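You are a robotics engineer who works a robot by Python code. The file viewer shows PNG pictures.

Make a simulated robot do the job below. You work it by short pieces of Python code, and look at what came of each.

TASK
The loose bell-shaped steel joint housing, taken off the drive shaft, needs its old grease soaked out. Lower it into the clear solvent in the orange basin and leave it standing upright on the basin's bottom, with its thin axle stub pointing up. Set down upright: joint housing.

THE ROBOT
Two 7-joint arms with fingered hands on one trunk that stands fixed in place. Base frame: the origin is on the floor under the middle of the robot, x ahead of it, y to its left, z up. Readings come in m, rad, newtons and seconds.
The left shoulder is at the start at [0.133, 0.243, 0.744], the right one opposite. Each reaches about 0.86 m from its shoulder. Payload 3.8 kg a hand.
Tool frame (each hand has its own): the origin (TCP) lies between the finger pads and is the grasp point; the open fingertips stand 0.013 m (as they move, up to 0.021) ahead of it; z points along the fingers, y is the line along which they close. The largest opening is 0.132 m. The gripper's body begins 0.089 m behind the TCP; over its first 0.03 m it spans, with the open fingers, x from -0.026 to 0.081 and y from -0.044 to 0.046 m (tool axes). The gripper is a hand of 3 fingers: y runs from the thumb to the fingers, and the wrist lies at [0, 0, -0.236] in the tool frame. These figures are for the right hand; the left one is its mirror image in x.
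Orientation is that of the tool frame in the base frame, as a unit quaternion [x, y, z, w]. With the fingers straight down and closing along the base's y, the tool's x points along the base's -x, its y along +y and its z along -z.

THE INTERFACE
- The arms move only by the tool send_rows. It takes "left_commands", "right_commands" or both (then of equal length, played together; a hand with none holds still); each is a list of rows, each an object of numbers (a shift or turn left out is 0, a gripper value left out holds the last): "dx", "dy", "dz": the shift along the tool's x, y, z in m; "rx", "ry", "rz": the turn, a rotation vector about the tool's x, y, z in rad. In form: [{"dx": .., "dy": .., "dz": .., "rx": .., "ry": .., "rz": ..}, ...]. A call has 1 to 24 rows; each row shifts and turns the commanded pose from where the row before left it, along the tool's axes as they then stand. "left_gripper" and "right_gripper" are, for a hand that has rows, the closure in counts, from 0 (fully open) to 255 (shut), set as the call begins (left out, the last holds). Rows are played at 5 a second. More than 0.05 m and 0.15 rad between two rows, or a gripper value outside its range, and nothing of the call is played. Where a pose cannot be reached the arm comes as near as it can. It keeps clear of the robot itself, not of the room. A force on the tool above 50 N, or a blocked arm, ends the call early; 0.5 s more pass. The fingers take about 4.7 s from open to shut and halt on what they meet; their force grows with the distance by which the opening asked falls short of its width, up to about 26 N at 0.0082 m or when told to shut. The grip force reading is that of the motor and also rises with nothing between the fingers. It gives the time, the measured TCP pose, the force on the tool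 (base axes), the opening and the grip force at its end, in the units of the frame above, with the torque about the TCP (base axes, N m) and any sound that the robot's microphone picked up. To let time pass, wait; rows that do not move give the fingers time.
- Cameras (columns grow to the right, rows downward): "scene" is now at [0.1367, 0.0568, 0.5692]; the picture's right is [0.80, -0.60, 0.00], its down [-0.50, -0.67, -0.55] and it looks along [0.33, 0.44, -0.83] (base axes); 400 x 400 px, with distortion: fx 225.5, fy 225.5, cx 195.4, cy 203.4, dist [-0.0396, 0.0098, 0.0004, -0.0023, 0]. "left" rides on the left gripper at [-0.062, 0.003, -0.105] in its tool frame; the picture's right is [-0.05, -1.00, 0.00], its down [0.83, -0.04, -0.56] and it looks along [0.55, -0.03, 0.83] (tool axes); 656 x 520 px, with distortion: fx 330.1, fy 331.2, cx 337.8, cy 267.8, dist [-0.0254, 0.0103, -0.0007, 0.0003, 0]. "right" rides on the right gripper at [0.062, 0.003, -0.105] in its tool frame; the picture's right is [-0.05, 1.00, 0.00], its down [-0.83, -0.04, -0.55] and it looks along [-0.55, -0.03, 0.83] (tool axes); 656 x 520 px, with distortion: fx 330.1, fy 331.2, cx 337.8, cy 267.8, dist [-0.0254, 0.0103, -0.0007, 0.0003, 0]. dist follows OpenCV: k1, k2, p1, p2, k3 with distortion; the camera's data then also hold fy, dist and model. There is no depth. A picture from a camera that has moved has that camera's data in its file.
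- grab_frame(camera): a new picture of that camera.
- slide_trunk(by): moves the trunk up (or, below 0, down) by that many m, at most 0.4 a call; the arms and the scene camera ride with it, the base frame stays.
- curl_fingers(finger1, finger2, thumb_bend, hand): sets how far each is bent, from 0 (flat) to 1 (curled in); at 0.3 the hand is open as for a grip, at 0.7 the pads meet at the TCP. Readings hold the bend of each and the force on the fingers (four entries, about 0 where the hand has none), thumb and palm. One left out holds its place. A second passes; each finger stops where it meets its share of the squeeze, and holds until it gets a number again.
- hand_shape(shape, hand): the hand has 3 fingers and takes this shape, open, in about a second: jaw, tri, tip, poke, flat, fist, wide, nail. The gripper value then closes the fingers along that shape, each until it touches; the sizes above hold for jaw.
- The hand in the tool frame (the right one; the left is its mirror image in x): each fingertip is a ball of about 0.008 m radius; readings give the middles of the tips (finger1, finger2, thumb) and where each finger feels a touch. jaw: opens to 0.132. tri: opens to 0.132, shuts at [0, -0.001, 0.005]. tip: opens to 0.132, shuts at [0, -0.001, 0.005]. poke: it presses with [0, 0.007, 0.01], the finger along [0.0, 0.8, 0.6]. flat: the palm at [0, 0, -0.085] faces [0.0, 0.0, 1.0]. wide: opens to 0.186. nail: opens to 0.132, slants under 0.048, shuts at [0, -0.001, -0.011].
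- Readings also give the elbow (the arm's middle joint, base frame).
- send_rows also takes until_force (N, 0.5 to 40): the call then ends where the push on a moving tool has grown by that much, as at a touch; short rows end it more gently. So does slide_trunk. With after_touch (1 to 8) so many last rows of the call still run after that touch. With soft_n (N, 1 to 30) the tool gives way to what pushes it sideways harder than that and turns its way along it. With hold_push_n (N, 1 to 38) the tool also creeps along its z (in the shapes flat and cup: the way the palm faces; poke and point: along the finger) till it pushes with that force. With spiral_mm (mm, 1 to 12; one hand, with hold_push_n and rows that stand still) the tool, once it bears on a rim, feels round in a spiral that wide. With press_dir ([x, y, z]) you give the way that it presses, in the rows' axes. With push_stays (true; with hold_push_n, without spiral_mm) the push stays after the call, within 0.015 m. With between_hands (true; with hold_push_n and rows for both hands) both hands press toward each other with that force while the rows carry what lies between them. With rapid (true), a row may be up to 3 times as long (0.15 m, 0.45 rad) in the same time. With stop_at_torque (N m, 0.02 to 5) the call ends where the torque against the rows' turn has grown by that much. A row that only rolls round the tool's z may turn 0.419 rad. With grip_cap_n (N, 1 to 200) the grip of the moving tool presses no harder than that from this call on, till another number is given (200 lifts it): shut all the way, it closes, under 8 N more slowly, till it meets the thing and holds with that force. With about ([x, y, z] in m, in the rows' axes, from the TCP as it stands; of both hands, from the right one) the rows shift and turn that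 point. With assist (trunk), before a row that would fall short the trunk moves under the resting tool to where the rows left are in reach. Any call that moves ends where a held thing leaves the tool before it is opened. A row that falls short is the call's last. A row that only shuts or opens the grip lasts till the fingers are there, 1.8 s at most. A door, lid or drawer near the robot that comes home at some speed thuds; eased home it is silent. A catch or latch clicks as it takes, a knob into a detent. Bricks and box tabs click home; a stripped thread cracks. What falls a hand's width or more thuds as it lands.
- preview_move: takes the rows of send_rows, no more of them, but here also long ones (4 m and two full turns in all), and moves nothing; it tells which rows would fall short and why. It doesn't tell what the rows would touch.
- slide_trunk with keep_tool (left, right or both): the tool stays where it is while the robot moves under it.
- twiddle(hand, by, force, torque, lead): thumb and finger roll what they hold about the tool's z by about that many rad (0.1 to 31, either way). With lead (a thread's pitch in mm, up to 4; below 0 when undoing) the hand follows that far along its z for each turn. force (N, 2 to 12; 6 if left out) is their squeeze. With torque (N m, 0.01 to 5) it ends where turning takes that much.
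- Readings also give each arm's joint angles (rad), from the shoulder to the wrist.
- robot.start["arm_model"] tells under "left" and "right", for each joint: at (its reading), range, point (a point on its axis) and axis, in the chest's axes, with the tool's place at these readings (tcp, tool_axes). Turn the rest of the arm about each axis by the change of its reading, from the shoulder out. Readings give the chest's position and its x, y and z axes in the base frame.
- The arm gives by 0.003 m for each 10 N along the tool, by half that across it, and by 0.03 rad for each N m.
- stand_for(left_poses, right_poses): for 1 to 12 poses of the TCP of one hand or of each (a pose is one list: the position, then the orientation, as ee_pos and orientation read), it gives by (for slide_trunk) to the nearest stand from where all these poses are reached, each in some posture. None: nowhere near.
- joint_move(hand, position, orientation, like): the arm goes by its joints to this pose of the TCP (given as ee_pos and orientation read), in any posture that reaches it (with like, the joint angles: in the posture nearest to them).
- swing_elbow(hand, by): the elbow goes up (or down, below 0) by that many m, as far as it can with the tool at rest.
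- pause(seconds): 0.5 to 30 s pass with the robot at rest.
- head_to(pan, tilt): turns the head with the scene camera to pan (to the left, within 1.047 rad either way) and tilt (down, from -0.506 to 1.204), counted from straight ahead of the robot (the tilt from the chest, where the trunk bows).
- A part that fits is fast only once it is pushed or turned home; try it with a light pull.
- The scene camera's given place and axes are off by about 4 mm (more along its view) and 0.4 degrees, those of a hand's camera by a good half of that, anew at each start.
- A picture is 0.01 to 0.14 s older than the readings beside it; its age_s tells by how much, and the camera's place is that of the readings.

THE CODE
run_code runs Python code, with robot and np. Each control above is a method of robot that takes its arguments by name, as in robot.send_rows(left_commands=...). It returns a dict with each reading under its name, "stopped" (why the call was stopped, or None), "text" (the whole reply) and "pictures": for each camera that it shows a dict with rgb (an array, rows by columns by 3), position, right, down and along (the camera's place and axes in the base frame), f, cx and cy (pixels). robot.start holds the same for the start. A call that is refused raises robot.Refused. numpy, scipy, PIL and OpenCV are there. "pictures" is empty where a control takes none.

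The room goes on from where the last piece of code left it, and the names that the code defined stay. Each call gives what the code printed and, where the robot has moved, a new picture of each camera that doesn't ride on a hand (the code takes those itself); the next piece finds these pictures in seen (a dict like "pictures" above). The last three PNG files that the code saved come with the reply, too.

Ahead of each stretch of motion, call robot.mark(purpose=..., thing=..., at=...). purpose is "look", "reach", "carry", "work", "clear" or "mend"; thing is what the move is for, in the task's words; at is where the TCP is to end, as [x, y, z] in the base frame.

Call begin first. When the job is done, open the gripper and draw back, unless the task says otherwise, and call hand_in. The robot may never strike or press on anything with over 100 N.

Request:
begin()

```text
The code runs in /workdir/runs/start0.
time: 0.0
left_ee_pos: [0.3316, 0.5072, 0.374]
left_orientation: [0.0, 1.0, 0.001, 0.0]
left_contact_force: [-0.9, 0.2, 0.1]
left_wrist_torque: [0.0, 0.01, 0.04]
left_gripper_width: 0.1318
left_grasp_force: 0.1
left_shape: jaw
left_bend: [0.3, 0.3, 0.3]
left_finger forces: [0.1, 0.0, 0.0, 0.1, 0.0, 0.0]
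left_fingertips: [[-0.012, 0.0737, 0.0046], [0.0125, 0.0744, 0.0038], [-0.0002, -0.0752, 0.0035]]
left_joint angles: [0.058, 0.937, 0.684, 2.114, 1.087, -1.658, 1.679]
left_elbow: [0.0334, 0.5112, 0.6003]
right_ee_pos: [0.5708, 0.0385, 0.4554]
right_orientation: [0.002, 1.0, -0.001, 0.0]
right_contact_force: [0.4, 0.0, 0.5]
right_wrist_torque: [-0.01, 0.01, 0.0]
right_gripper_width: 0.1321
right_grasp_force: 0.1
right_shape: jaw
right_bend: [0.3, 0.3, 0.3]
right_finger forces: [0.0, 0.1, 0.1, 0.1, 0.1, 0.1]
right_fingertips: [[0.0121, 0.0736, 0.0049], [-0.0115, 0.0737, 0.0055], [0.0003, -0.0751, 0.0033]]
right_joint angles: [1.991, 0.534, -1.045, 1.508, 1.211, -1.751, -0.243]
right_elbow: [0.4724, -0.2413, 0.6485]
trunk travel left (down, up): [-0.063, 0.418]
chest position: [0.1187, -0.0007, 0.7593]
chest axes: [[0.6889, 0.0, -0.7249], [0.0, 1.0, 0.0], [0.7249, 0.0, 0.6889]]
head pan, tilt: [0.925, 0.986]
at 0 s; pictures: scene
```

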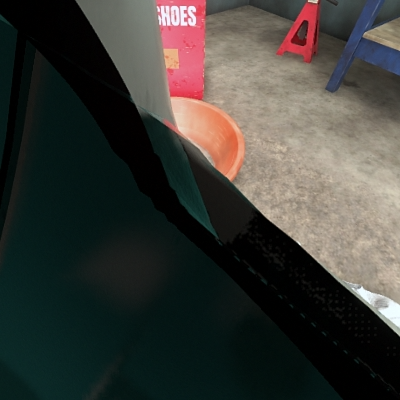

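```python
from PIL import Image
import json
def save(p,name,scale=1):
    im=Image.fromarray(p['rgb'])
    if scale!=1: im=im.resize((int(im.width*scale),int(im.height*scale)),Image.LANCZOS)
    im.save(name)
print({k:v for k,v in robot.start.items() if k not in('pictures','text')})
for c in ['left','right']:
    r=robot.grab_frame(camera=c)
    p=r['pictures'][c]
    print(c,{k:v for k,v in p.items() if k!='rgb'})
    save(p,c+'.png',1.5)
    globals()['p0_'+c]=p
p=robot.start['pictures']['scene'];print({k:v for k,v in p.items() if k!='rgb'})
```

```text
{'stopped': None, 'time': 0.0, 'left_ee_pos': [0.3316, 0.5072, 0.374], 'left_orientation': [0.0, 1.0, 0.001, 0.0], 'left_contact_force': [-0.9, 0.2, 0.1], 'left_wrist_torque': [0.0, 0.01, 0.04], 'left_gripper_width': 0.1318, 'left_grasp_force': 0.1, 'left_shape': 'jaw', 'left_bend': [0.3, 0.3, 0.3], 'left_finger forces': [0.1, 0.0, 0.0, 0.1, 0.0, 0.0], 'left_fingertips': [[-0.012, 0.0737, 0.0046], [0.0125, 0.0744, 0.0038], [-0.0002, -0.0752, 0.0035]], 'left_joint angles': [0.058, 0.937, 0.684, 2.114, 1.087, -1.658, 1.679], 'left_elbow': [0.0334, 0.5112, 0.6003], 'right_ee_pos': [0.5708, 0.0385, 0.4554], 'right_orientation': [0.002, 1.0, -0.001, 0.0], 'right_contact_force': [0.4, 0.0, 0.5], 'right_wrist_torque': [-0.01, 0.01, 0.0], 'right_gripper_width': 0.1321, 'right_grasp_force': 0.1, 'right_shape': 'jaw', 'right_bend': [0.3, 0.3, 0.3], 'right_finger forces': [0.0, 0.1, 0.1, 0.1, 0.1, 0.1], 'right_fingertips': [[0.0121, 0.0736, 0.0049], [-0.0115, 0.0737, 0.0055], [0.0003, -0.0751, 0.0033]], 'right_joint angles': [1.991, 0.534, -1.045, 1.508, 1.211, -1.751, -0.243], 'right_elbow': [0.4724, -0.2413, 0.6485], 'trunk travel left (down, up)': [-0.063, 0.418], 'chest position': [0.1187, -0.0007, 0.7593], 'chest axes': [[0.6889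, 0.0, -0.7249], [0.0, 1.0, 0.0], [0.7249, 0.0, 0.6889]], 'head pan, tilt': [0.925, 0.986], 'arm_model': {'left': {'at': [0.05812, 0.93724, 0.68399, 2.11359, 1.08786, -1.65736, 1.67848], 'range': [[-1.15192, 2.96706], [-0.40143, 2.56563], [-2.56563, 2.56563], [0.03491, 2.51327], [-2.86234, 2.86234], [-2.00713, 2.00713], [-3.00197, 3.00197]], 'point': [[0.02, 0.1739, 0.0], [0.0212, 0.2429, 0.0], [0.0257, 0.3208, -0.0571], [0.0585, 0.5133, -0.1741], [0.1302, 0.529, -0.1066], [0.2556, 0.5073, 0.0508], [0.2954, 0.5073, 0.0129]], 'axis': [[0.0, -0.9553, -0.2955], [0.9983, -0.0172, 0.0555], [-0.0467, -0.8055, 0.5907], [0.6576, -0.4699, -0.5888], [-0.6197, 0.1071, -0.7775], [-0.0741, -0.9942, -0.0779], [-0.7249, 0.0001, 0.6889]], 'slides': [False, False, False, False, False, False, False], 'tcp': [0.4269, 0.5073, -0.112], 'tool_axes': [[-0.6889, 0.0, -0.7249], [0.0, 1.0, -0.0001], [0.7249, -0.0001, -0.6889]]}, 'right': {'at': [1.99142, 0.53442, -1.0451, 1.50814, 1.21126, -1.75074, -0.24243], 'range': [[-1.15192, 2.96706], [-0.40143, 2.56563], [-2.56563, 2.56563], [0.03491, 2.51327], [-2.86234, 2.86234], [-2.00713, 2.00713], [-3.00197, 3.00197]], 'point': [[0.02, -0.1739, 0.0], [0.0386, -0.2344, 0.0274], [0.1245, -0.2445, 0.0708], [0.3242, -0.2396, 0.1798], [0.3537, -0.1536, 0.2207], [0.3606, 0.0397, 0.2804], [0.4005, 0.0396, 0.2424]], 'axis': [[0.0, -0.9553, 0.2955], [0.4084, -0.2698, -0.872], [0.8878, -0.1046, 0.4481], [-0.4597, -0.2471, 0.853], [0.0342, 0.9549, 0.295], [0.669, -0.2411, 0.7031], [0.7244, -0.0004, -0.6894]], 'slides': [False, False, False, False, False, False, False], 'tcp': [0.5318, 0.0396, 0.1174], 'tool_axes': [[-0.6894, 0.0011, -0.7244], [0.0011, 1.0, 0.0005], [0.7244, -0.0004, -0.6894]]}}}
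left {'position': array([0.3936, 0.5112, 0.4774]), 'right': array([ 0.0519, -0.9986, -0.001 ]), 'down': array([-0.8298, -0.0437,  0.5563]), 'along': array([-0.5556, -0.028 , -0.8309]), 'f': 330.1, 'cx': 337.8, 'cy': 267.8, 'fy': 331.2, 'dist': array([-0.0254,  0.0103, -0.0007,  0.0003,  0.    ]), 'model': 'radial', 'age_s': 0.014}
right {'position': array([0.5075, 0.0418, 0.56  ]), 'right': array([ 5.290e-02,  9.986e-01, -4.000e-04]), 'down': array([ 0.8308, -0.0438,  0.555 ]), 'along': array([ 0.5542, -0.0296, -0.8318]), 'f': 330.1, 'cx': 337.8, 'cy': 267.8, 'fy': 331.2, 'dist': array([-0.0254,  0.0103, -0.0007,  0.0003,  0.    ]), 'model': 'radial', 'age_s': 0.036}
{'position': array([0.1367, 0.0568, 0.5692]), 'right': array([ 0.7986, -0.6018,  0.    ]), 'down': array([-0.5021, -0.6663, -0.5512]), 'along': array([ 0.3317,  0.4402, -0.8343]), 'f': 225.5, 'cx': 195.4, 'cy': 203.4, 'fy': 225.5, 'dist': array([-0.0396,  0.0098,  0.0004, -0.0023,  0.    ]), 'model': 'radial', 'age_s': 0.049}
at 0 s; pictures: left.png, right.png
```

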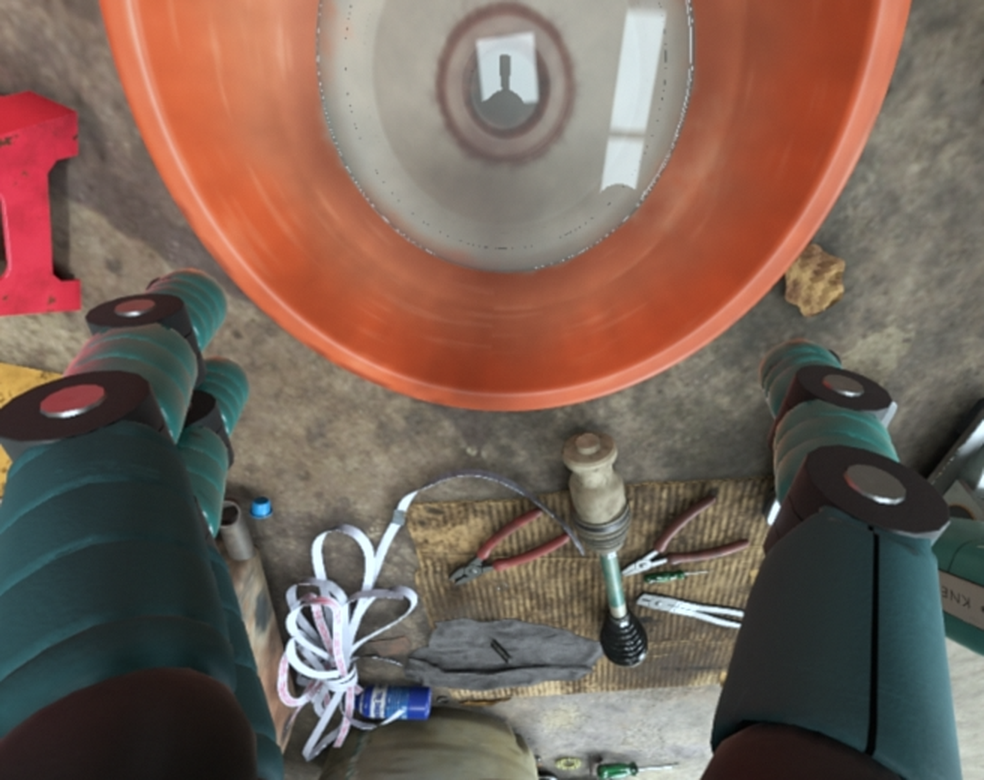

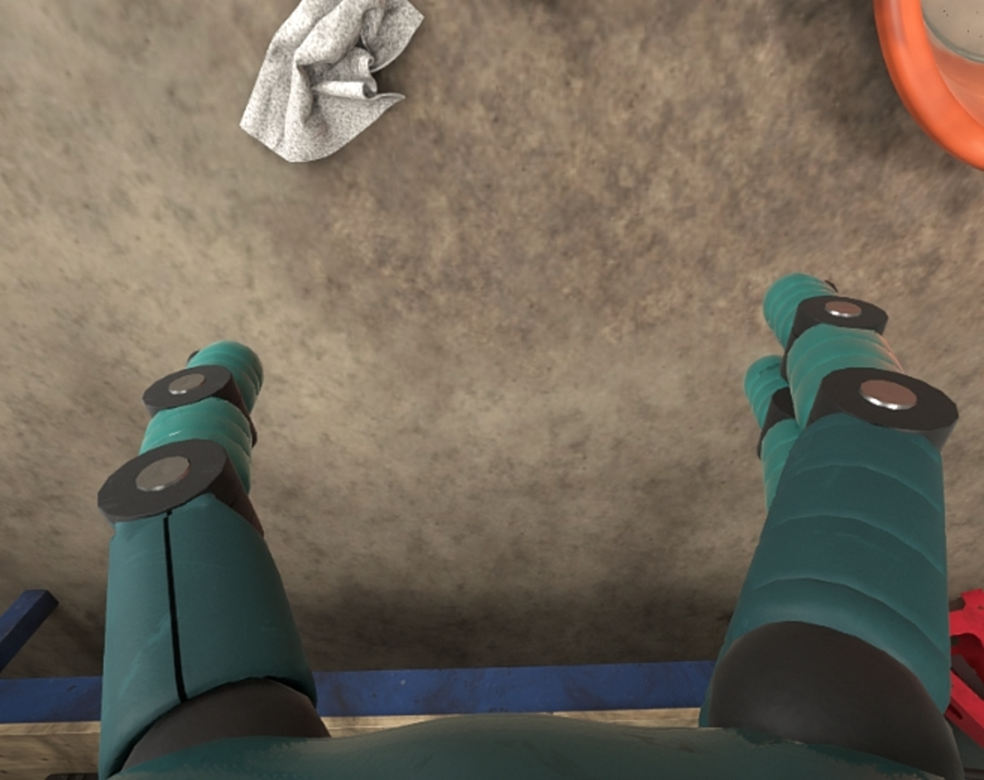

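```python
robot.mark(purpose="look",thing="joint housing",at=[0.3316,0.5072,0.374])
r=robot.head_to(pan=0.0,tilt=0.95)
print(r['text'])
p=robot.grab_frame(camera='scene')['pictures']['scene'];print({k:v for k,v in p.items() if k!='rgb'})
s1=p
save(p,'s.png',2.5)
```

```text
time: 1.6
left_ee_pos: [0.3316, 0.5072, 0.374]
left_orientation: [0.0, 1.0, 0.001, 0.0]
left_contact_force: [0.4, -0.1, 0.2]
left_wrist_torque: [-0.02, 0.04, 0.0]
left_gripper_width: 0.1318
left_grasp_force: 0.0
left_shape: jaw
left_bend: [0.3, 0.3, 0.3]
left_finger forces: [0.0, 0.1, 0.0, 0.1, 0.1, 0.0]
left_fingertips: [[-0.012, 0.0737, 0.0046], [0.0125, 0.0744, 0.0038], [-0.0002, -0.0752, 0.0035]]
left_joint angles: [0.058, 0.937, 0.684, 2.114, 1.087, -1.658, 1.679]
left_elbow: [0.0334, 0.5112, 0.6003]
right_ee_pos: [0.5708, 0.0385, 0.4554]
right_orientation: [0.002, 1.0, -0.001, 0.0]
right_contact_force: [-0.4, -0.1, 0.4]
right_wrist_torque: [-0.02, -0.03, -0.02]
right_gripper_width: 0.1321
right_grasp_force: 0.1
right_shape: jaw
right_bend: [0.3, 0.3, 0.3]
right_finger forces: [0.0, 0.0, 0.0, 0.0, 0.1, 0.1]
right_fingertips: [[0.0121, 0.0736, 0.0049], [-0.0115, 0.0737, 0.0055], [0.0003, -0.0751, 0.0033]]
right_joint angles: [1.991, 0.534, -1.045, 1.508, 1.211, -1.751, -0.243]
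right_elbow: [0.4724, -0.2413, 0.6485]
trunk travel left (down, up): [-0.063, 0.418]
chest position: [0.1187, -0.0007, 0.7593]
chest axes: [[0.6889, 0.0, -0.7249], [0.0, 1.0, 0.0], [0.7249, 0.0, 0.6889]]
head pan, tilt: [0.002, 0.951]
{'position': array([1.672e-01, 1.000e-04, 5.718e-01]), 'right': array([ 0.0021, -1.    ,  0.    ]), 'down': array([-0.8138, -0.0017, -0.5811]), 'along': array([ 0.5811,  0.0012, -0.8138]), 'f': 225.5, 'cx': 195.4, 'cy': 203.4, 'fy': 225.5, 'dist': array([-0.0396,  0.0098,  0.0004, -0.0023,  0.    ]), 'model': 'radial', 'age_s': 0.032}
at 2 s; pictures: scene, s.png
```

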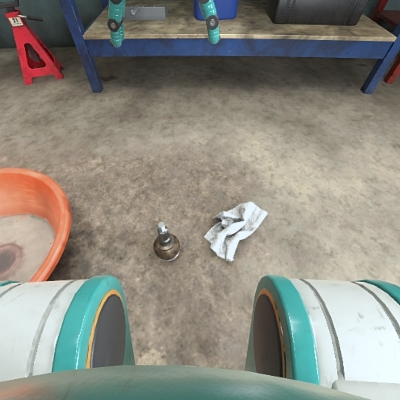

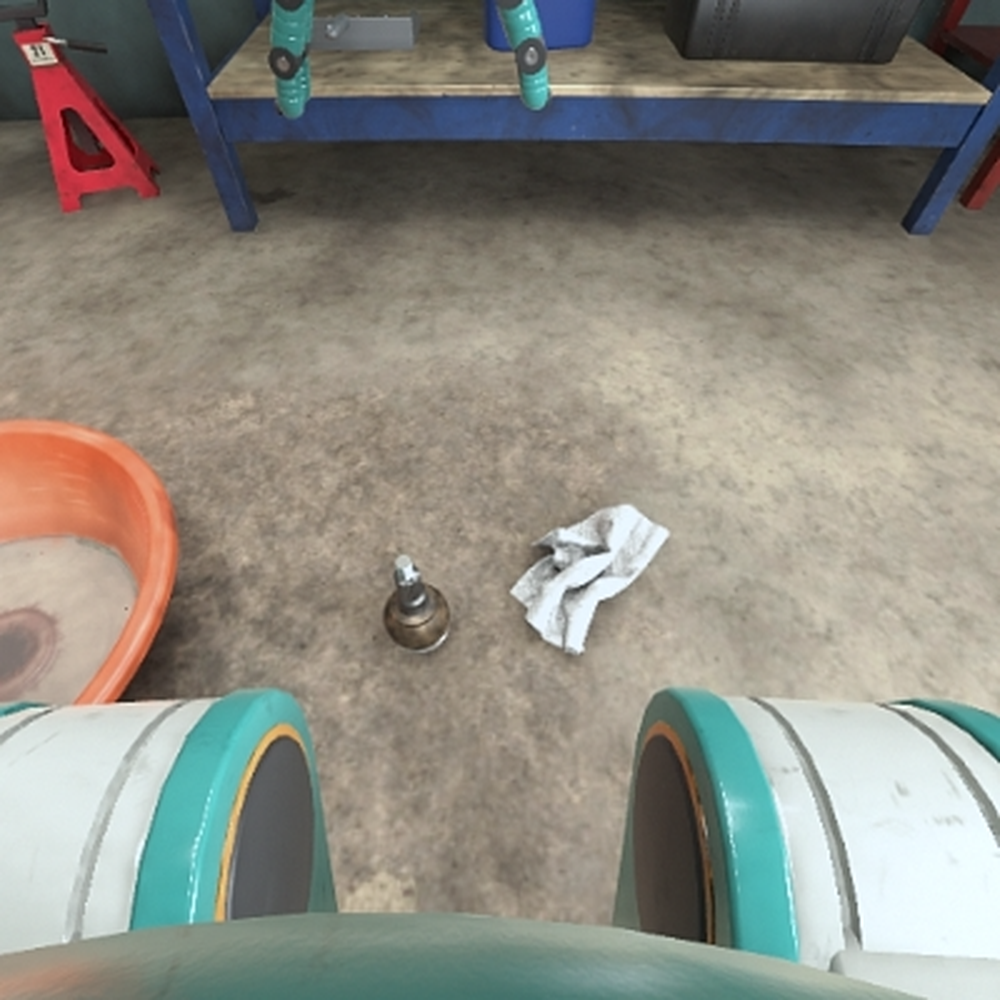

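```python
import cv2
from scipy.spatial.transform import Rotation as Rot
def Kd(p): return np.array([[p['f'],0,p['cx']],[0,p.get('fy',p['f']),p['cy']],[0,0,1]]),np.array(p['dist'],float)
def ray(p,u,v):
    K,d=Kd(p)
    x,y=cv2.undistortPoints(np.array([[[u,v]]],float),K,d)[0,0]
    r=p['along']+x*p['right']+y*p['down'];return r/np.linalg.norm(r)
def hit(p,u,v,z):
    r=ray(p,u,v);t=(z-p['position'][2])/r[2];return p['position']+t*r
def proj(p,X):
    X=np.atleast_2d(X)-p['position']
    Xc=np.stack([X@p['right'],X@p['down'],X@p['along']],1)
    K,d=Kd(p)
    return cv2.projectPoints(Xc,np.zeros(3),np.zeros(3),K,d)[0][:,0]
def crop(p,box,name,s=8):
    im=Image.fromarray(p['rgb']).crop(box);im=im.resize((im.width*s,im.height*s),Image.BICUBIC);im.save(name)
crop(s1,(140,210,200,270),'c.png',16)
print(hit(s1,167,248,0.0),hit(s1,167,248,0.03))
for z in [0.1,0.12,0.14,0.16]: print(hit(s1,161.5,224,z))
crop(s1,(0,150,100,300),'c2.png',6)
```

```text
[0.42554001 0.07819059 0.        ] [0.41198597 0.0740935  0.03      ]
[0.44281146 0.0824833  0.1       ]
[0.43112806 0.078991   0.12      ]
[0.41944465 0.07549871 0.14      ]
[0.40776125 0.07200641 0.16      ]
at 2 s; pictures: c.png, c2.png
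```

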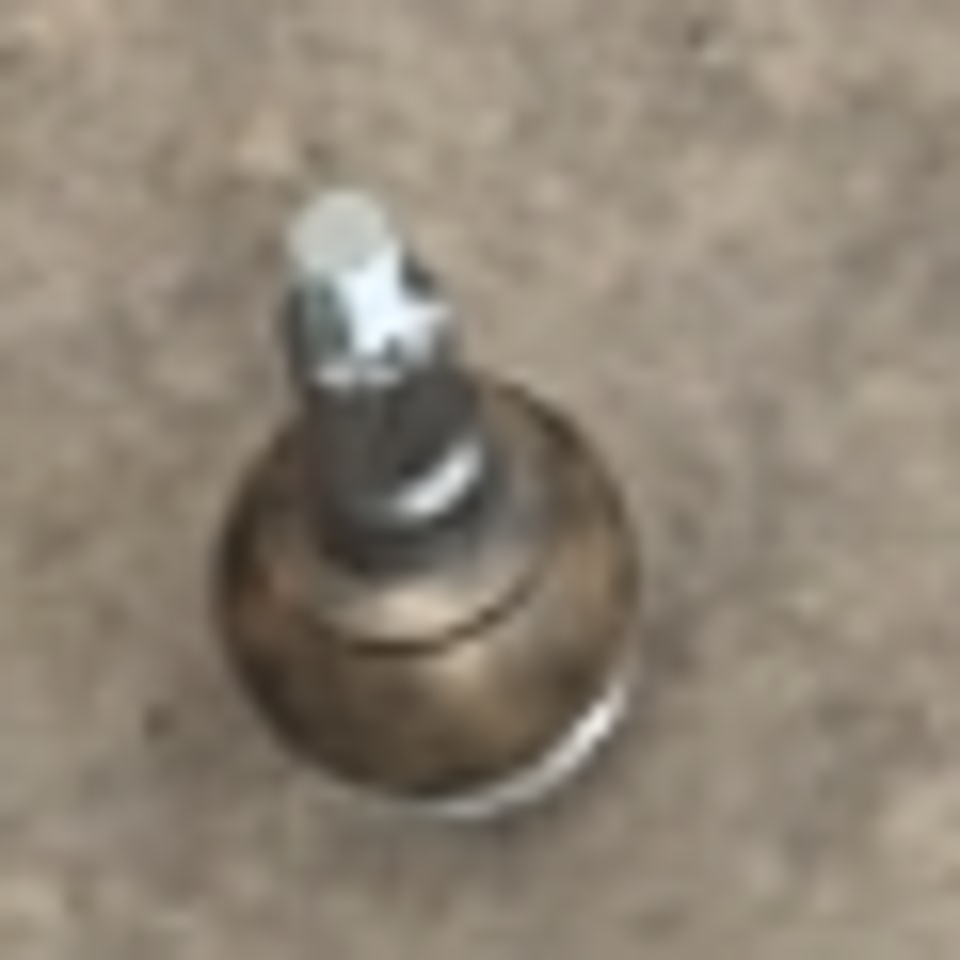

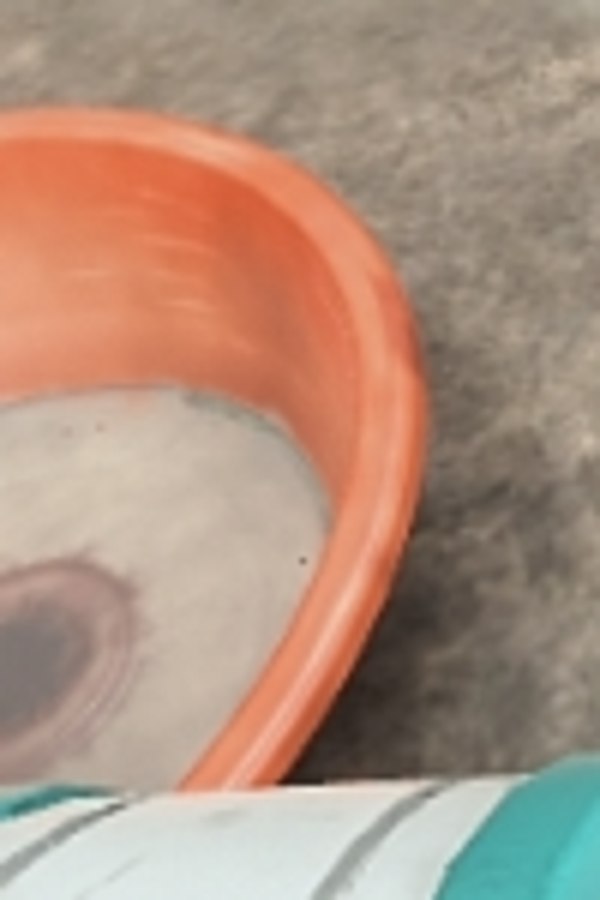

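```python
s0=robot.start['pictures']['scene']
from scipy.optimize import least_squares
L=np.array([(100,0),(125,100),(160,190),(215,270),(280,338),(380,390),(440,405),(520,411),(600,399),(680,367),(760,305),(820,228),(870,130),(900,50),(911,0)])/1.5
S1=np.array([(0,112),(80,106),(180,115),(260,142),(340,200),(400,290),(428,400),(420,500),(385,610),(335,700),(285,775)])/6+np.array([0,150])-0.5
crop(s0,(150,80,260,200),'c.png',8)
def res(q):
    cx,cy,z,R=q
    out=[]
    for p,P in ((p0_left,L),(s1,S1)):
        for u,v in P:
            h=hit(p,u,v,z);out.append(np.hypot(h[0]-cx,h[1]-cy)-R)
    return out
f=least_squares(res,[0.35,0.5,0.15,0.2]);print(f.x,np.round(f.fun,4))
Lw=np.array([(320,0),(318,70),(335,150),(375,210),(440,258),(510,272),(580,252),(640,200),(680,130),(694,60),(690,0)])/1.5
Sw=np.array([(0,404),(100,386),(190,386),(260,410),(310,460),(330,510)])/6+np.array([0,150])-0.5
def res2(q):
    cx,cy,z,R=q
    out=[]
    for p,P in ((p0_left,Lw),(s1,Sw)):
        for u,v in P:
            h=hit(p,u,v,z);out.append(np.hypot(h[0]-cx,h[1]-cy)-R)
    return out
f2=least_squares(res2,[0.35,0.5,0.05,0.15]);print(f2.x,np.round(f2.fun,4))
for z in [0,0.01,0.02,0.03]: print(hit(p0_left,507/1.5,82/1.5,z),hit(s1,30/6,150+660/6,z))
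```

```text
[0.37629782 0.51343069 0.12690285 0.2317775 ] [-0.0015 -0.0006  0.0027  0.002   0.0044 -0.0013 -0.0043 -0.0042 -0.0019
  0.0015  0.002   0.0005 -0.0001  0.0021  0.0019 -0.0004  0.0007  0.0006
 -0.0011 -0.0034 -0.0035 -0.0002  0.0014  0.002   0.0006  0.0001]
[0.38002578 0.51306826 0.02046216 0.14522847] [ 0.0003 -0.0005  0.0018 -0.0002 -0.0003  0.0001 -0.0009 -0.0017  0.0008
  0.0018  0.0016  0.0004 -0.0022 -0.0003  0.0006 -0.0003 -0.0011]
[0.38656865 0.51114039 0.        ] [0.38746714 0.51192507 0.        ]
[0.38671593 0.51114164 0.01      ] [0.38361497 0.50297395 0.01      ]
[0.38686322 0.51114289 0.02      ] [0.3797628  0.49402283 0.02      ]
[0.3870105  0.51114414 0.03      ] [0.37591063 0.48507171 0.03      ]
at 2 s; pictures: c.png
```

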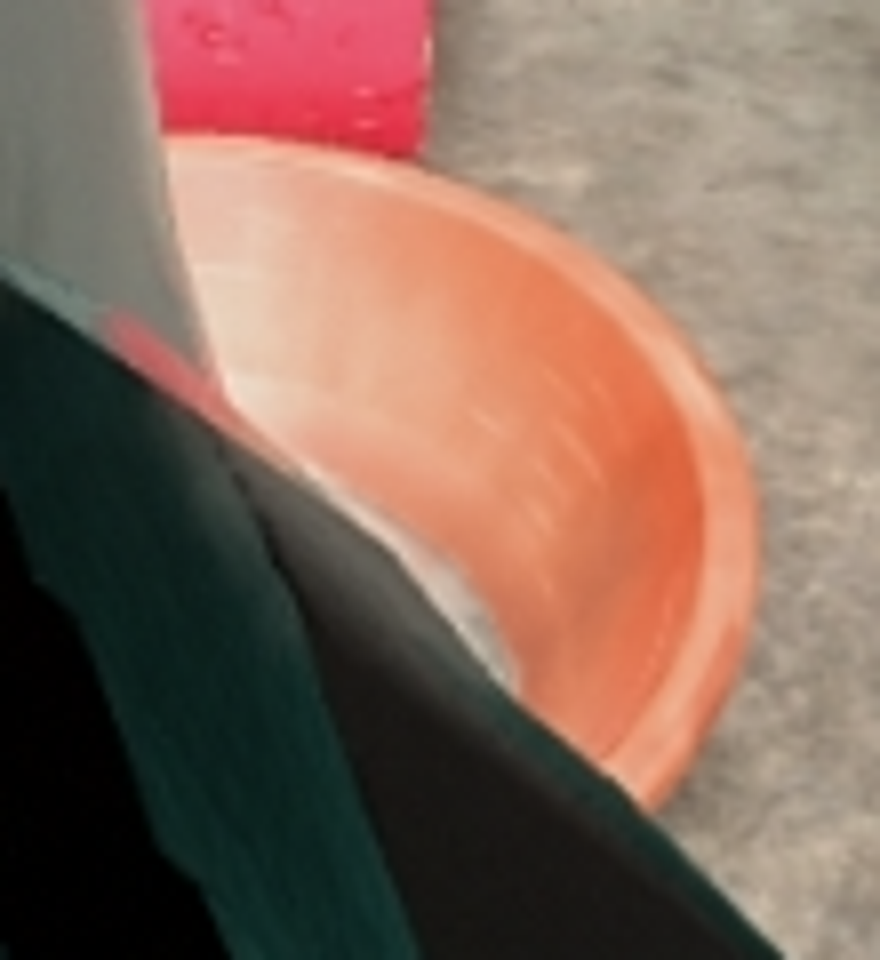

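```python
last=r
def pose(r,h='left'): return np.array(r[h+'_ee_pos']),Rot.from_quat(r[h+'_orientation'])
def rows_from(p0,R0,poses):
    rows=[];p,R=p0,R0
    for q,S in poses:
        d=R.inv().apply(np.array(q)-p);w=(R.inv()*S).as_rotvec()
        rows.append(dict(dx=float(d[0]),dy=float(d[1]),dz=float(d[2]),rx=float(w[0]),ry=float(w[1]),rz=float(w[2])))
        p,R=np.array(q),S
    return rows
DOWN=Rot.from_quat([0,1,0,0])
def yawR(a): return Rot.from_euler('z',a)*DOWN
p,R=pose(last)
for a in [0,-0.4,-0.8]:
    W=[([0.415,0.075,0.25],yawR(a)),([0.415,0.075,0.10],yawR(a)),([0.415,0.12,0.29],yawR(a)),([0.385,0.51,0.29],yawR(0)),([0.385,0.51,0.105],yawR(0))]
    print(a,robot.preview_move(left_commands=rows_from(p,R,W))['text'])
crop(p0_left,(200,0,480,200),'c.png',4)
```

```text
0 every row is in reach
left fingertips at the last pose, as now bent (base frame): [[0.397, 0.584, 0.099], [0.373, 0.584, 0.099], [0.385, 0.435, 0.1]]
-0.4 every row is in reach
left fingertips at the last pose, as now bent (base frame): [[0.397, 0.584, 0.099], [0.373, 0.584, 0.099], [0.385, 0.435, 0.1]]
-0.8 every row is in reach
left fingertips at the last pose, as now bent (base frame): [[0.397, 0.584, 0.099], [0.373, 0.584, 0.099], [0.385, 0.435, 0.1]]
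at 2 s; pictures: scene, c.png
```

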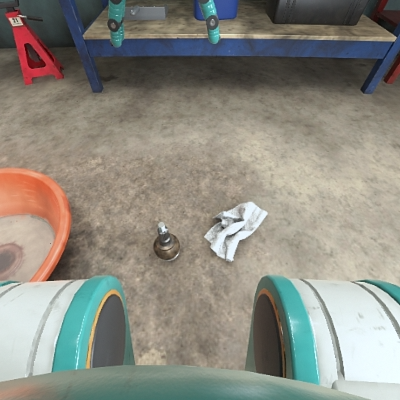

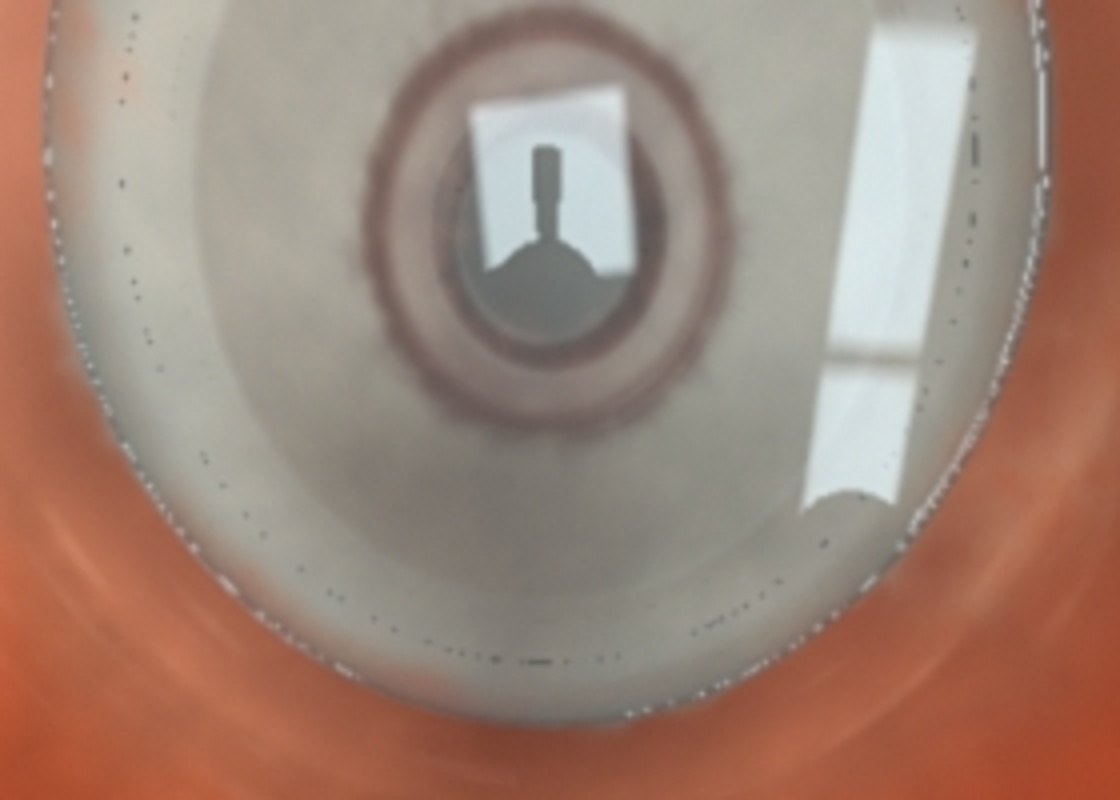

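```python
def bez(P,n,ease=True):
    P=np.array(P,float);from math import comb
    k=len(P)-1
    t=np.linspace(0,1,1001)
    C=sum(comb(k,i)*((1-t)**(k-i)*t**i)[:,None]*P[i] for i in range(k+1))
    s=np.r_[0,np.cumsum(np.linalg.norm(np.diff(C,axis=0),axis=1))]
    u=np.linspace(0,1,n+1)[1:]
    if ease: u=0.25*u+0.75*(0.5-0.5*np.cos(np.pi*u))
    return np.stack([np.interp(u*s[-1],s,C[:,j]) for j in range(3)],1)
def brief(r,h='left'):
    print('stopped:',r['stopped'],'t',r['time'])
    for l in r['text'].split('\n'):
        if not l.startswith(('right_' if h=='left' else 'left_','chest axes','time')): print(l)
p,R=pose(last)
goal=np.array([0.416,0.075,0.225])
pts=bez([p,[0.39,0.36,0.35],[0.416,0.13,0.29],goal],15)
rows=rows_from(p,R,[(q,DOWN) for q in pts])
print(max(np.linalg.norm([w['dx'],w['dy'],w['dz']]) for w in rows))
pv=robot.preview_move(left_commands=rows)['text'];print(pv)
if 'every row is in reach' in pv:
    robot.mark(purpose="reach",thing="joint housing",at=goal.tolist())
    last=robot.send_rows(left_commands=rows,left_gripper=115)
    brief(last)
    l1=robot.grab_frame(camera='left')['pictures']['left'];save(l1,'left.png',1.5)
    s2=robot.grab_frame(camera='scene')['pictures']['scene'];save(s2,'s.png',2.5)
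```

```text
0.04484483970573909
every row is in reach
left fingertips at the last pose, as now bent (base frame): [[0.428, 0.149, 0.22], [0.404, 0.149, 0.22], [0.416, 0.0, 0.221]]
stopped: None t 5.0
left_ee_pos: [0.4156, 0.0749, 0.226]
left_orientation: [0.0, 1.0, 0.001, 0.0]
left_contact_force: [-0.8, 1.0, -0.6]
left_wrist_torque: [0.01, 0.03, -0.02]
left_gripper_width: 0.0749
left_grasp_force: 0.1
left_shape: jaw
left_bend: [0.48, 0.48, 0.47]
left_finger forces: [0.0, 0.0, 0.0, 0.0, 0.0, 0.0]
left_fingertips: [[-0.0115, 0.0433, 0.0066], [0.0113, 0.0443, 0.0063], [0.0005, -0.0456, 0.0051]]
left_joint angles: [0.963, 0.424, -0.63, 1.862, 0.347, -1.759, 2.512]
left_elbow: [0.2309, 0.3098, 0.4333]
left joints allow a turn about the tool's z of: [6.283, -0.873]
trunk travel left (down, up): [-0.063, 0.418]
chest position: [0.1186, -0.0007, 0.7598]
head pan, tilt: [0.002, 0.951]
at 5 s; pictures: scene, left.png, s.png
```

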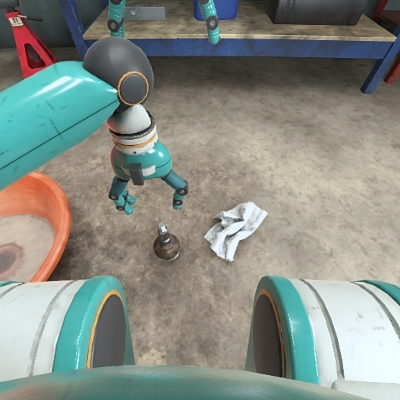

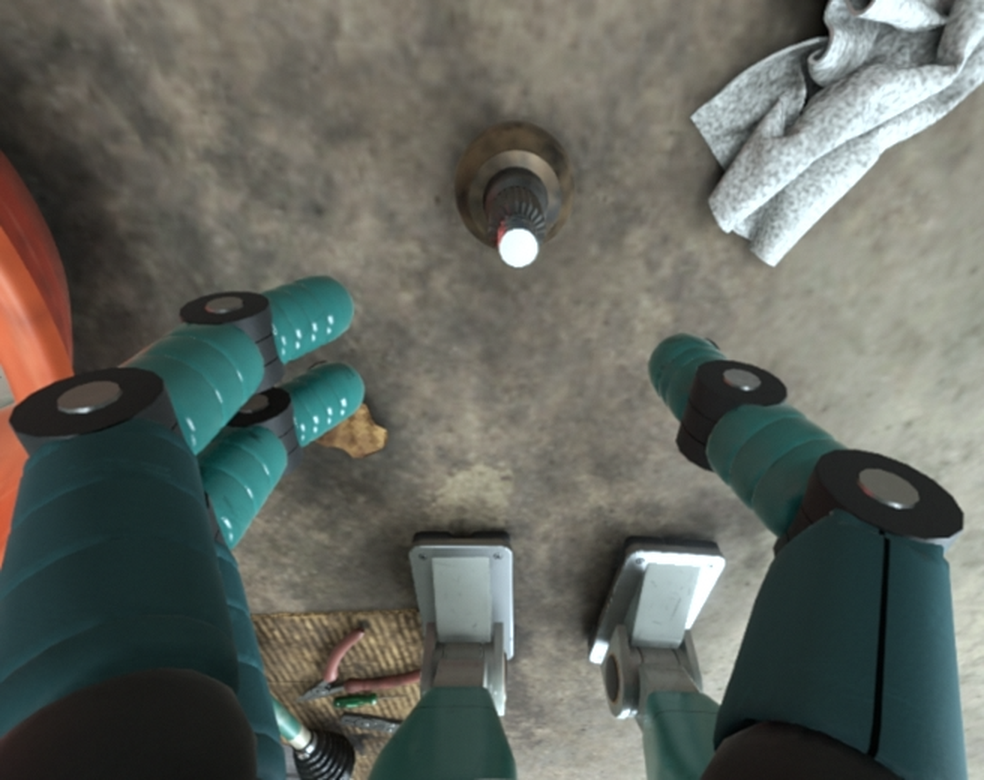

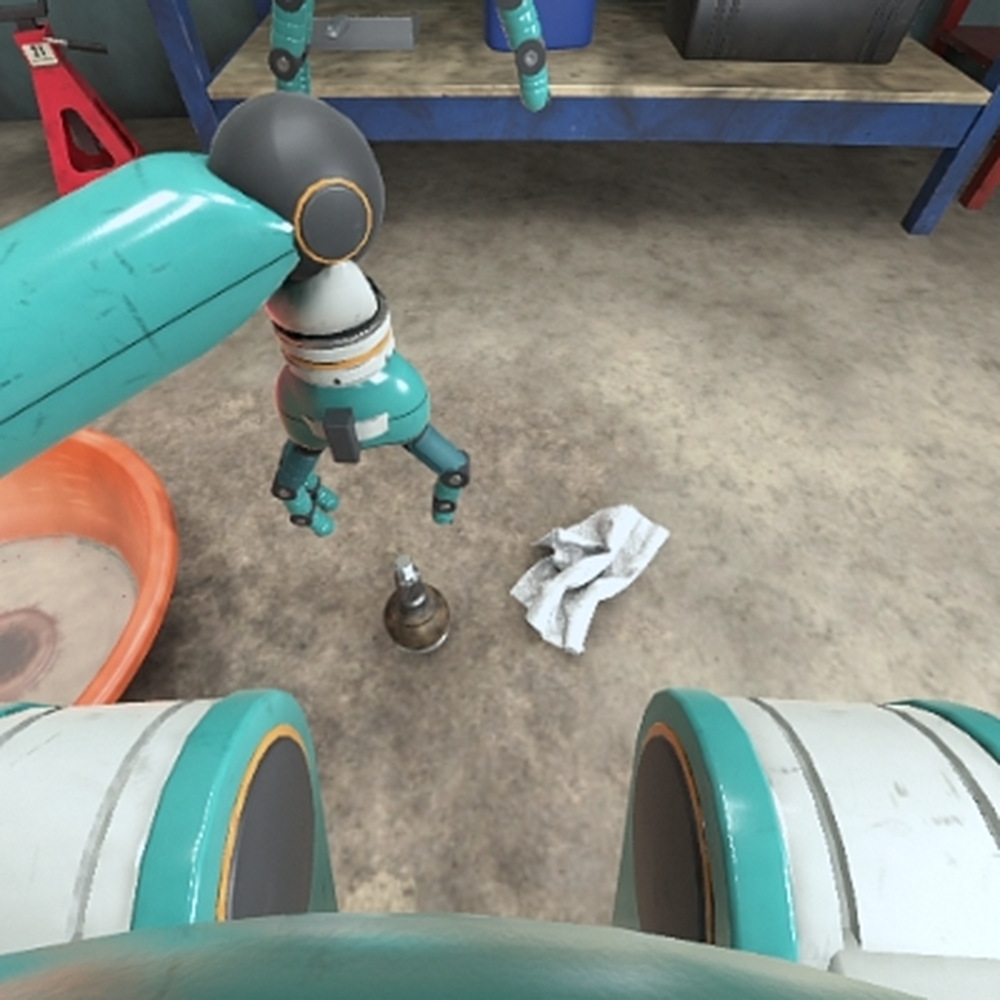

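```python
def tri(obs):
    A=np.zeros((3,3));b=np.zeros(3)
    for p,u,v in obs:
        d=ray(p,u,v);M=np.eye(3)-np.outer(d,d);A+=M;b+=M@p['position']
    X=np.linalg.solve(A,b)
    return X,[np.linalg.norm(np.cross(X-p['position'],ray(p,u,v))) for p,u,v in obs]
g=l1['rgb'].min(2).astype(float);m=np.zeros_like(g,bool);m[145:185,325:365]=g[145:185,325:365]>200
vv,uu=np.nonzero(m);print(uu.mean(),vv.mean(),2*np.sqrt(m.sum()/np.pi))
top,e=tri([(l1,uu.mean(),vv.mean()),(s1,140+340/16-0.5,210+238/16-0.5)]);print(top,e)
print(hit(l1,uu.mean(),vv.mean(),top[2]))
print(tri([(l1,514/1.5-0.2,186/1.5-0.2),(s1,140+428/16-0.5,210+585/16-0.5)]))
crop(l1,(290,70,400,190),'c.png',8)
crop(s2,(140,210,200,270),'c2.png',16)
```

```text
345.20766129032256 164.8366935483871 25.13019725725687
[0.42046282 0.074697   0.13766958] [np.float64(0.002854383795261685), np.float64(0.00285438379526164)]
[0.42117093 0.07192993 0.13766958]
(array([0.42203074, 0.07503163, 0.02140166]), [np.float64(0.002706734436087386), np.float64(0.0027067344360874076)])
at 5 s; pictures: c.png, c2.png
```

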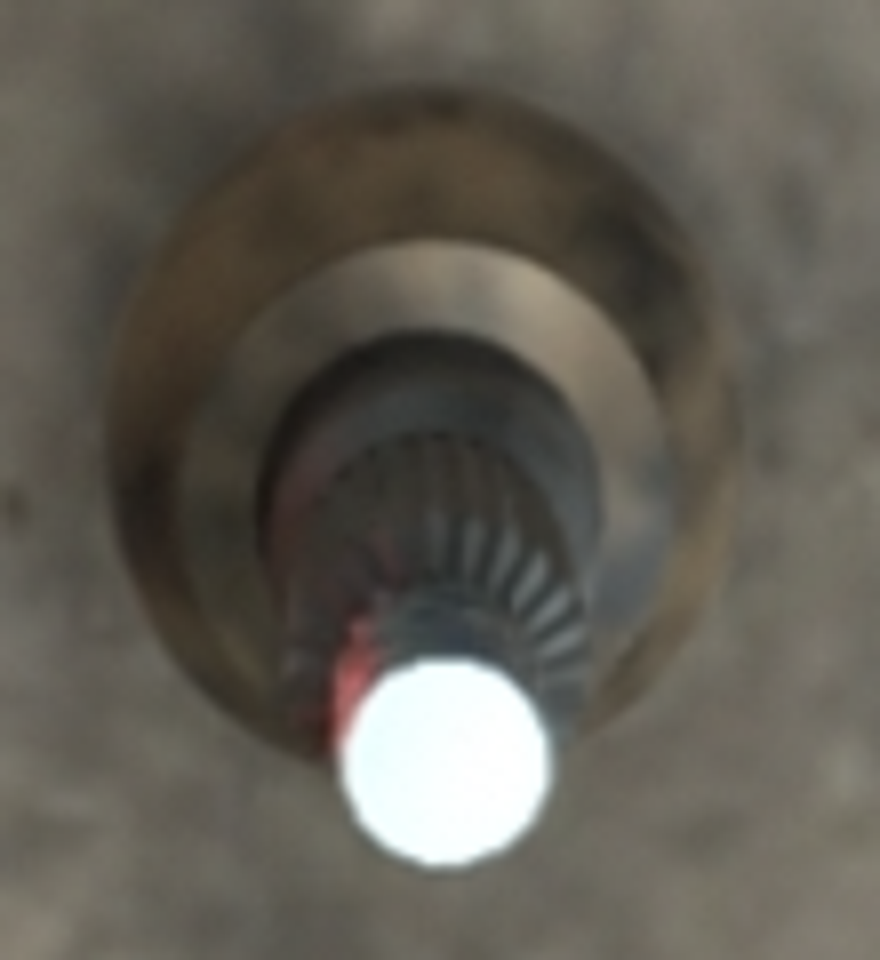

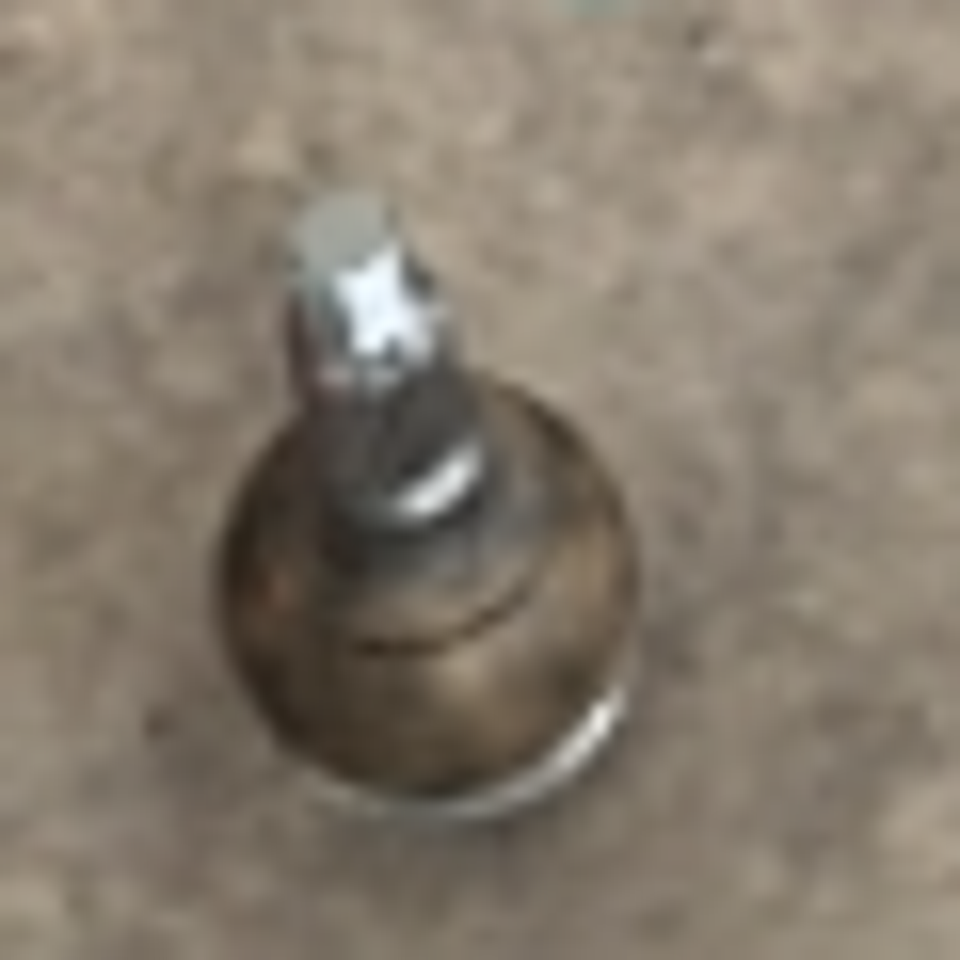

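```python
ax=np.array([0.4212,0.0719])
th=np.linspace(0,2*np.pi,200)
def circ(c,z,r): return np.stack([c[0]+r*np.cos(th),c[1]+r*np.sin(th),z+0*th],1)
for name,(a,b,t) in dict(top=(340,552,657),spltop=(283,590,515),collar=(260,602,330),sh=(180,680,238),bell=(106,745,87)).items():
    def rs(q):
        P=(proj(l1,circ(ax,q[0],q[1]))+0.5-[290,70])*8
        return [P[:,0].max()-P[:,0].min()-(b-a),P[:,1].min()-t]
    print(name,least_squares(rs,[0.08,0.02]).x)
im=np.array(Image.open('c2.png'))
c=hit(s1,140+340/16-0.5,210+238/16-0.5,0.1377)
for z,rr in [(0.1377,0.007),(0.115,0.0118),(0.075,0.0118),(0.06,0.016),(0.052,0.024),(0.025,0.034),(0,0.032)]:
    P=(proj(s1,circ(c,z,rr))+0.5-[140,210])*16
    cv2.polylines(im,[P.astype(np.int32)],True,(0,255,0),1)
Image.fromarray(im).save('c3.png')
```

```text
top [0.13849726 0.00773498]
spltop [0.11440878 0.01237071]
collar [0.05528602 0.01698543]
sh [0.05465665 0.02486636]
bell [0.02212177 0.03505076]
at 5 s; pictures: c3.png
```

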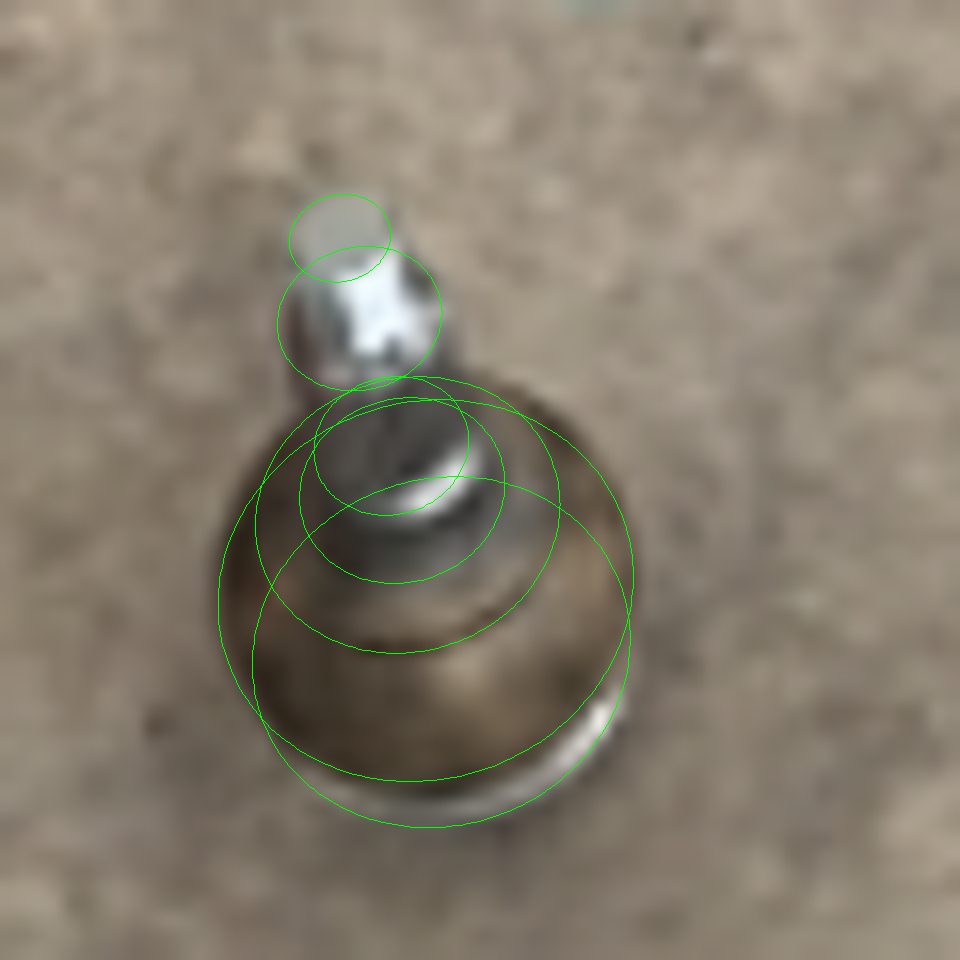

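```python
p,R=pose(last)
G=np.array([0.421,0.0735,0.099])
pts=bez([p,[0.421,0.0735,0.19],G],7)
rows=rows_from(p,R,[(q,DOWN) for q in pts])
robot.mark(purpose="reach",thing="joint housing",at=G.tolist())
last=robot.send_rows(left_commands=rows,left_gripper=150)
brief(last)
l2=robot.grab_frame(camera='left')['pictures']['left']
def overlay(pic,r,circs,name,s=2):
    im=np.array(Image.fromarray(pic['rgb']).resize((pic['rgb'].shape[1]*s,pic['rgb'].shape[0]*s),Image.BICUBIC))
    p,R=pose(r)
    for t in r['left_fingertips']:
        X=p+R.apply(t);u=(proj(pic,X)[0]+0.5)*s
        rad=0.008*pic['f']/((X-pic['position'])@pic['along'])*s
        cv2.circle(im,(int(u[0]),int(u[1])),int(rad),(255,255,0),1)
    for c,z,rr in circs:
        cv2.polylines(im,[((proj(pic,circ(c,z,rr))+0.5)*s).astype(np.int32)],True,(0,255,0),1)
    Image.fromarray(im).save(name)
pp,_=pose(last)
overlay(l2,last,[(pp,0.138,0.0075),(pp,0.114,0.012),(pp,0.054,0.0248),(pp,0.022,0.035)],'left.png')
```

```text
stopped: None t 6.8
left_ee_pos: [0.4213, 0.0724, 0.0967]
left_orientation: [0.0, 1.0, 0.001, -0.001]
left_contact_force: [0.6, 0.0, 0.0]
left_wrist_torque: [-0.01, 0.0, -0.03]
left_gripper_width: 0.0542
left_grasp_force: 0.0
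left_shape: jaw
left_bend: [0.54, 0.54, 0.54]
left_finger forces: [0.0, 0.0, 0.0, 0.0, 0.0, 0.0]
left_fingertips: [[-0.0123, 0.0353, 0.0049], [0.0124, 0.0347, 0.0054], [0.0001, -0.0366, 0.0036]]
left_joint angles: [0.972, 0.335, -0.682, 1.382, 0.281, -1.346, 2.428]
left_elbow: [0.2297, 0.282, 0.4316]
left joints allow a turn about the tool's z of: [6.283, -0.873]
trunk travel left (down, up): [-0.063, 0.418]
chest position: [0.1187, -0.0007, 0.7594]
head pan, tilt: [0.002, 0.951]
at 7 s; pictures: scene, left.png
```

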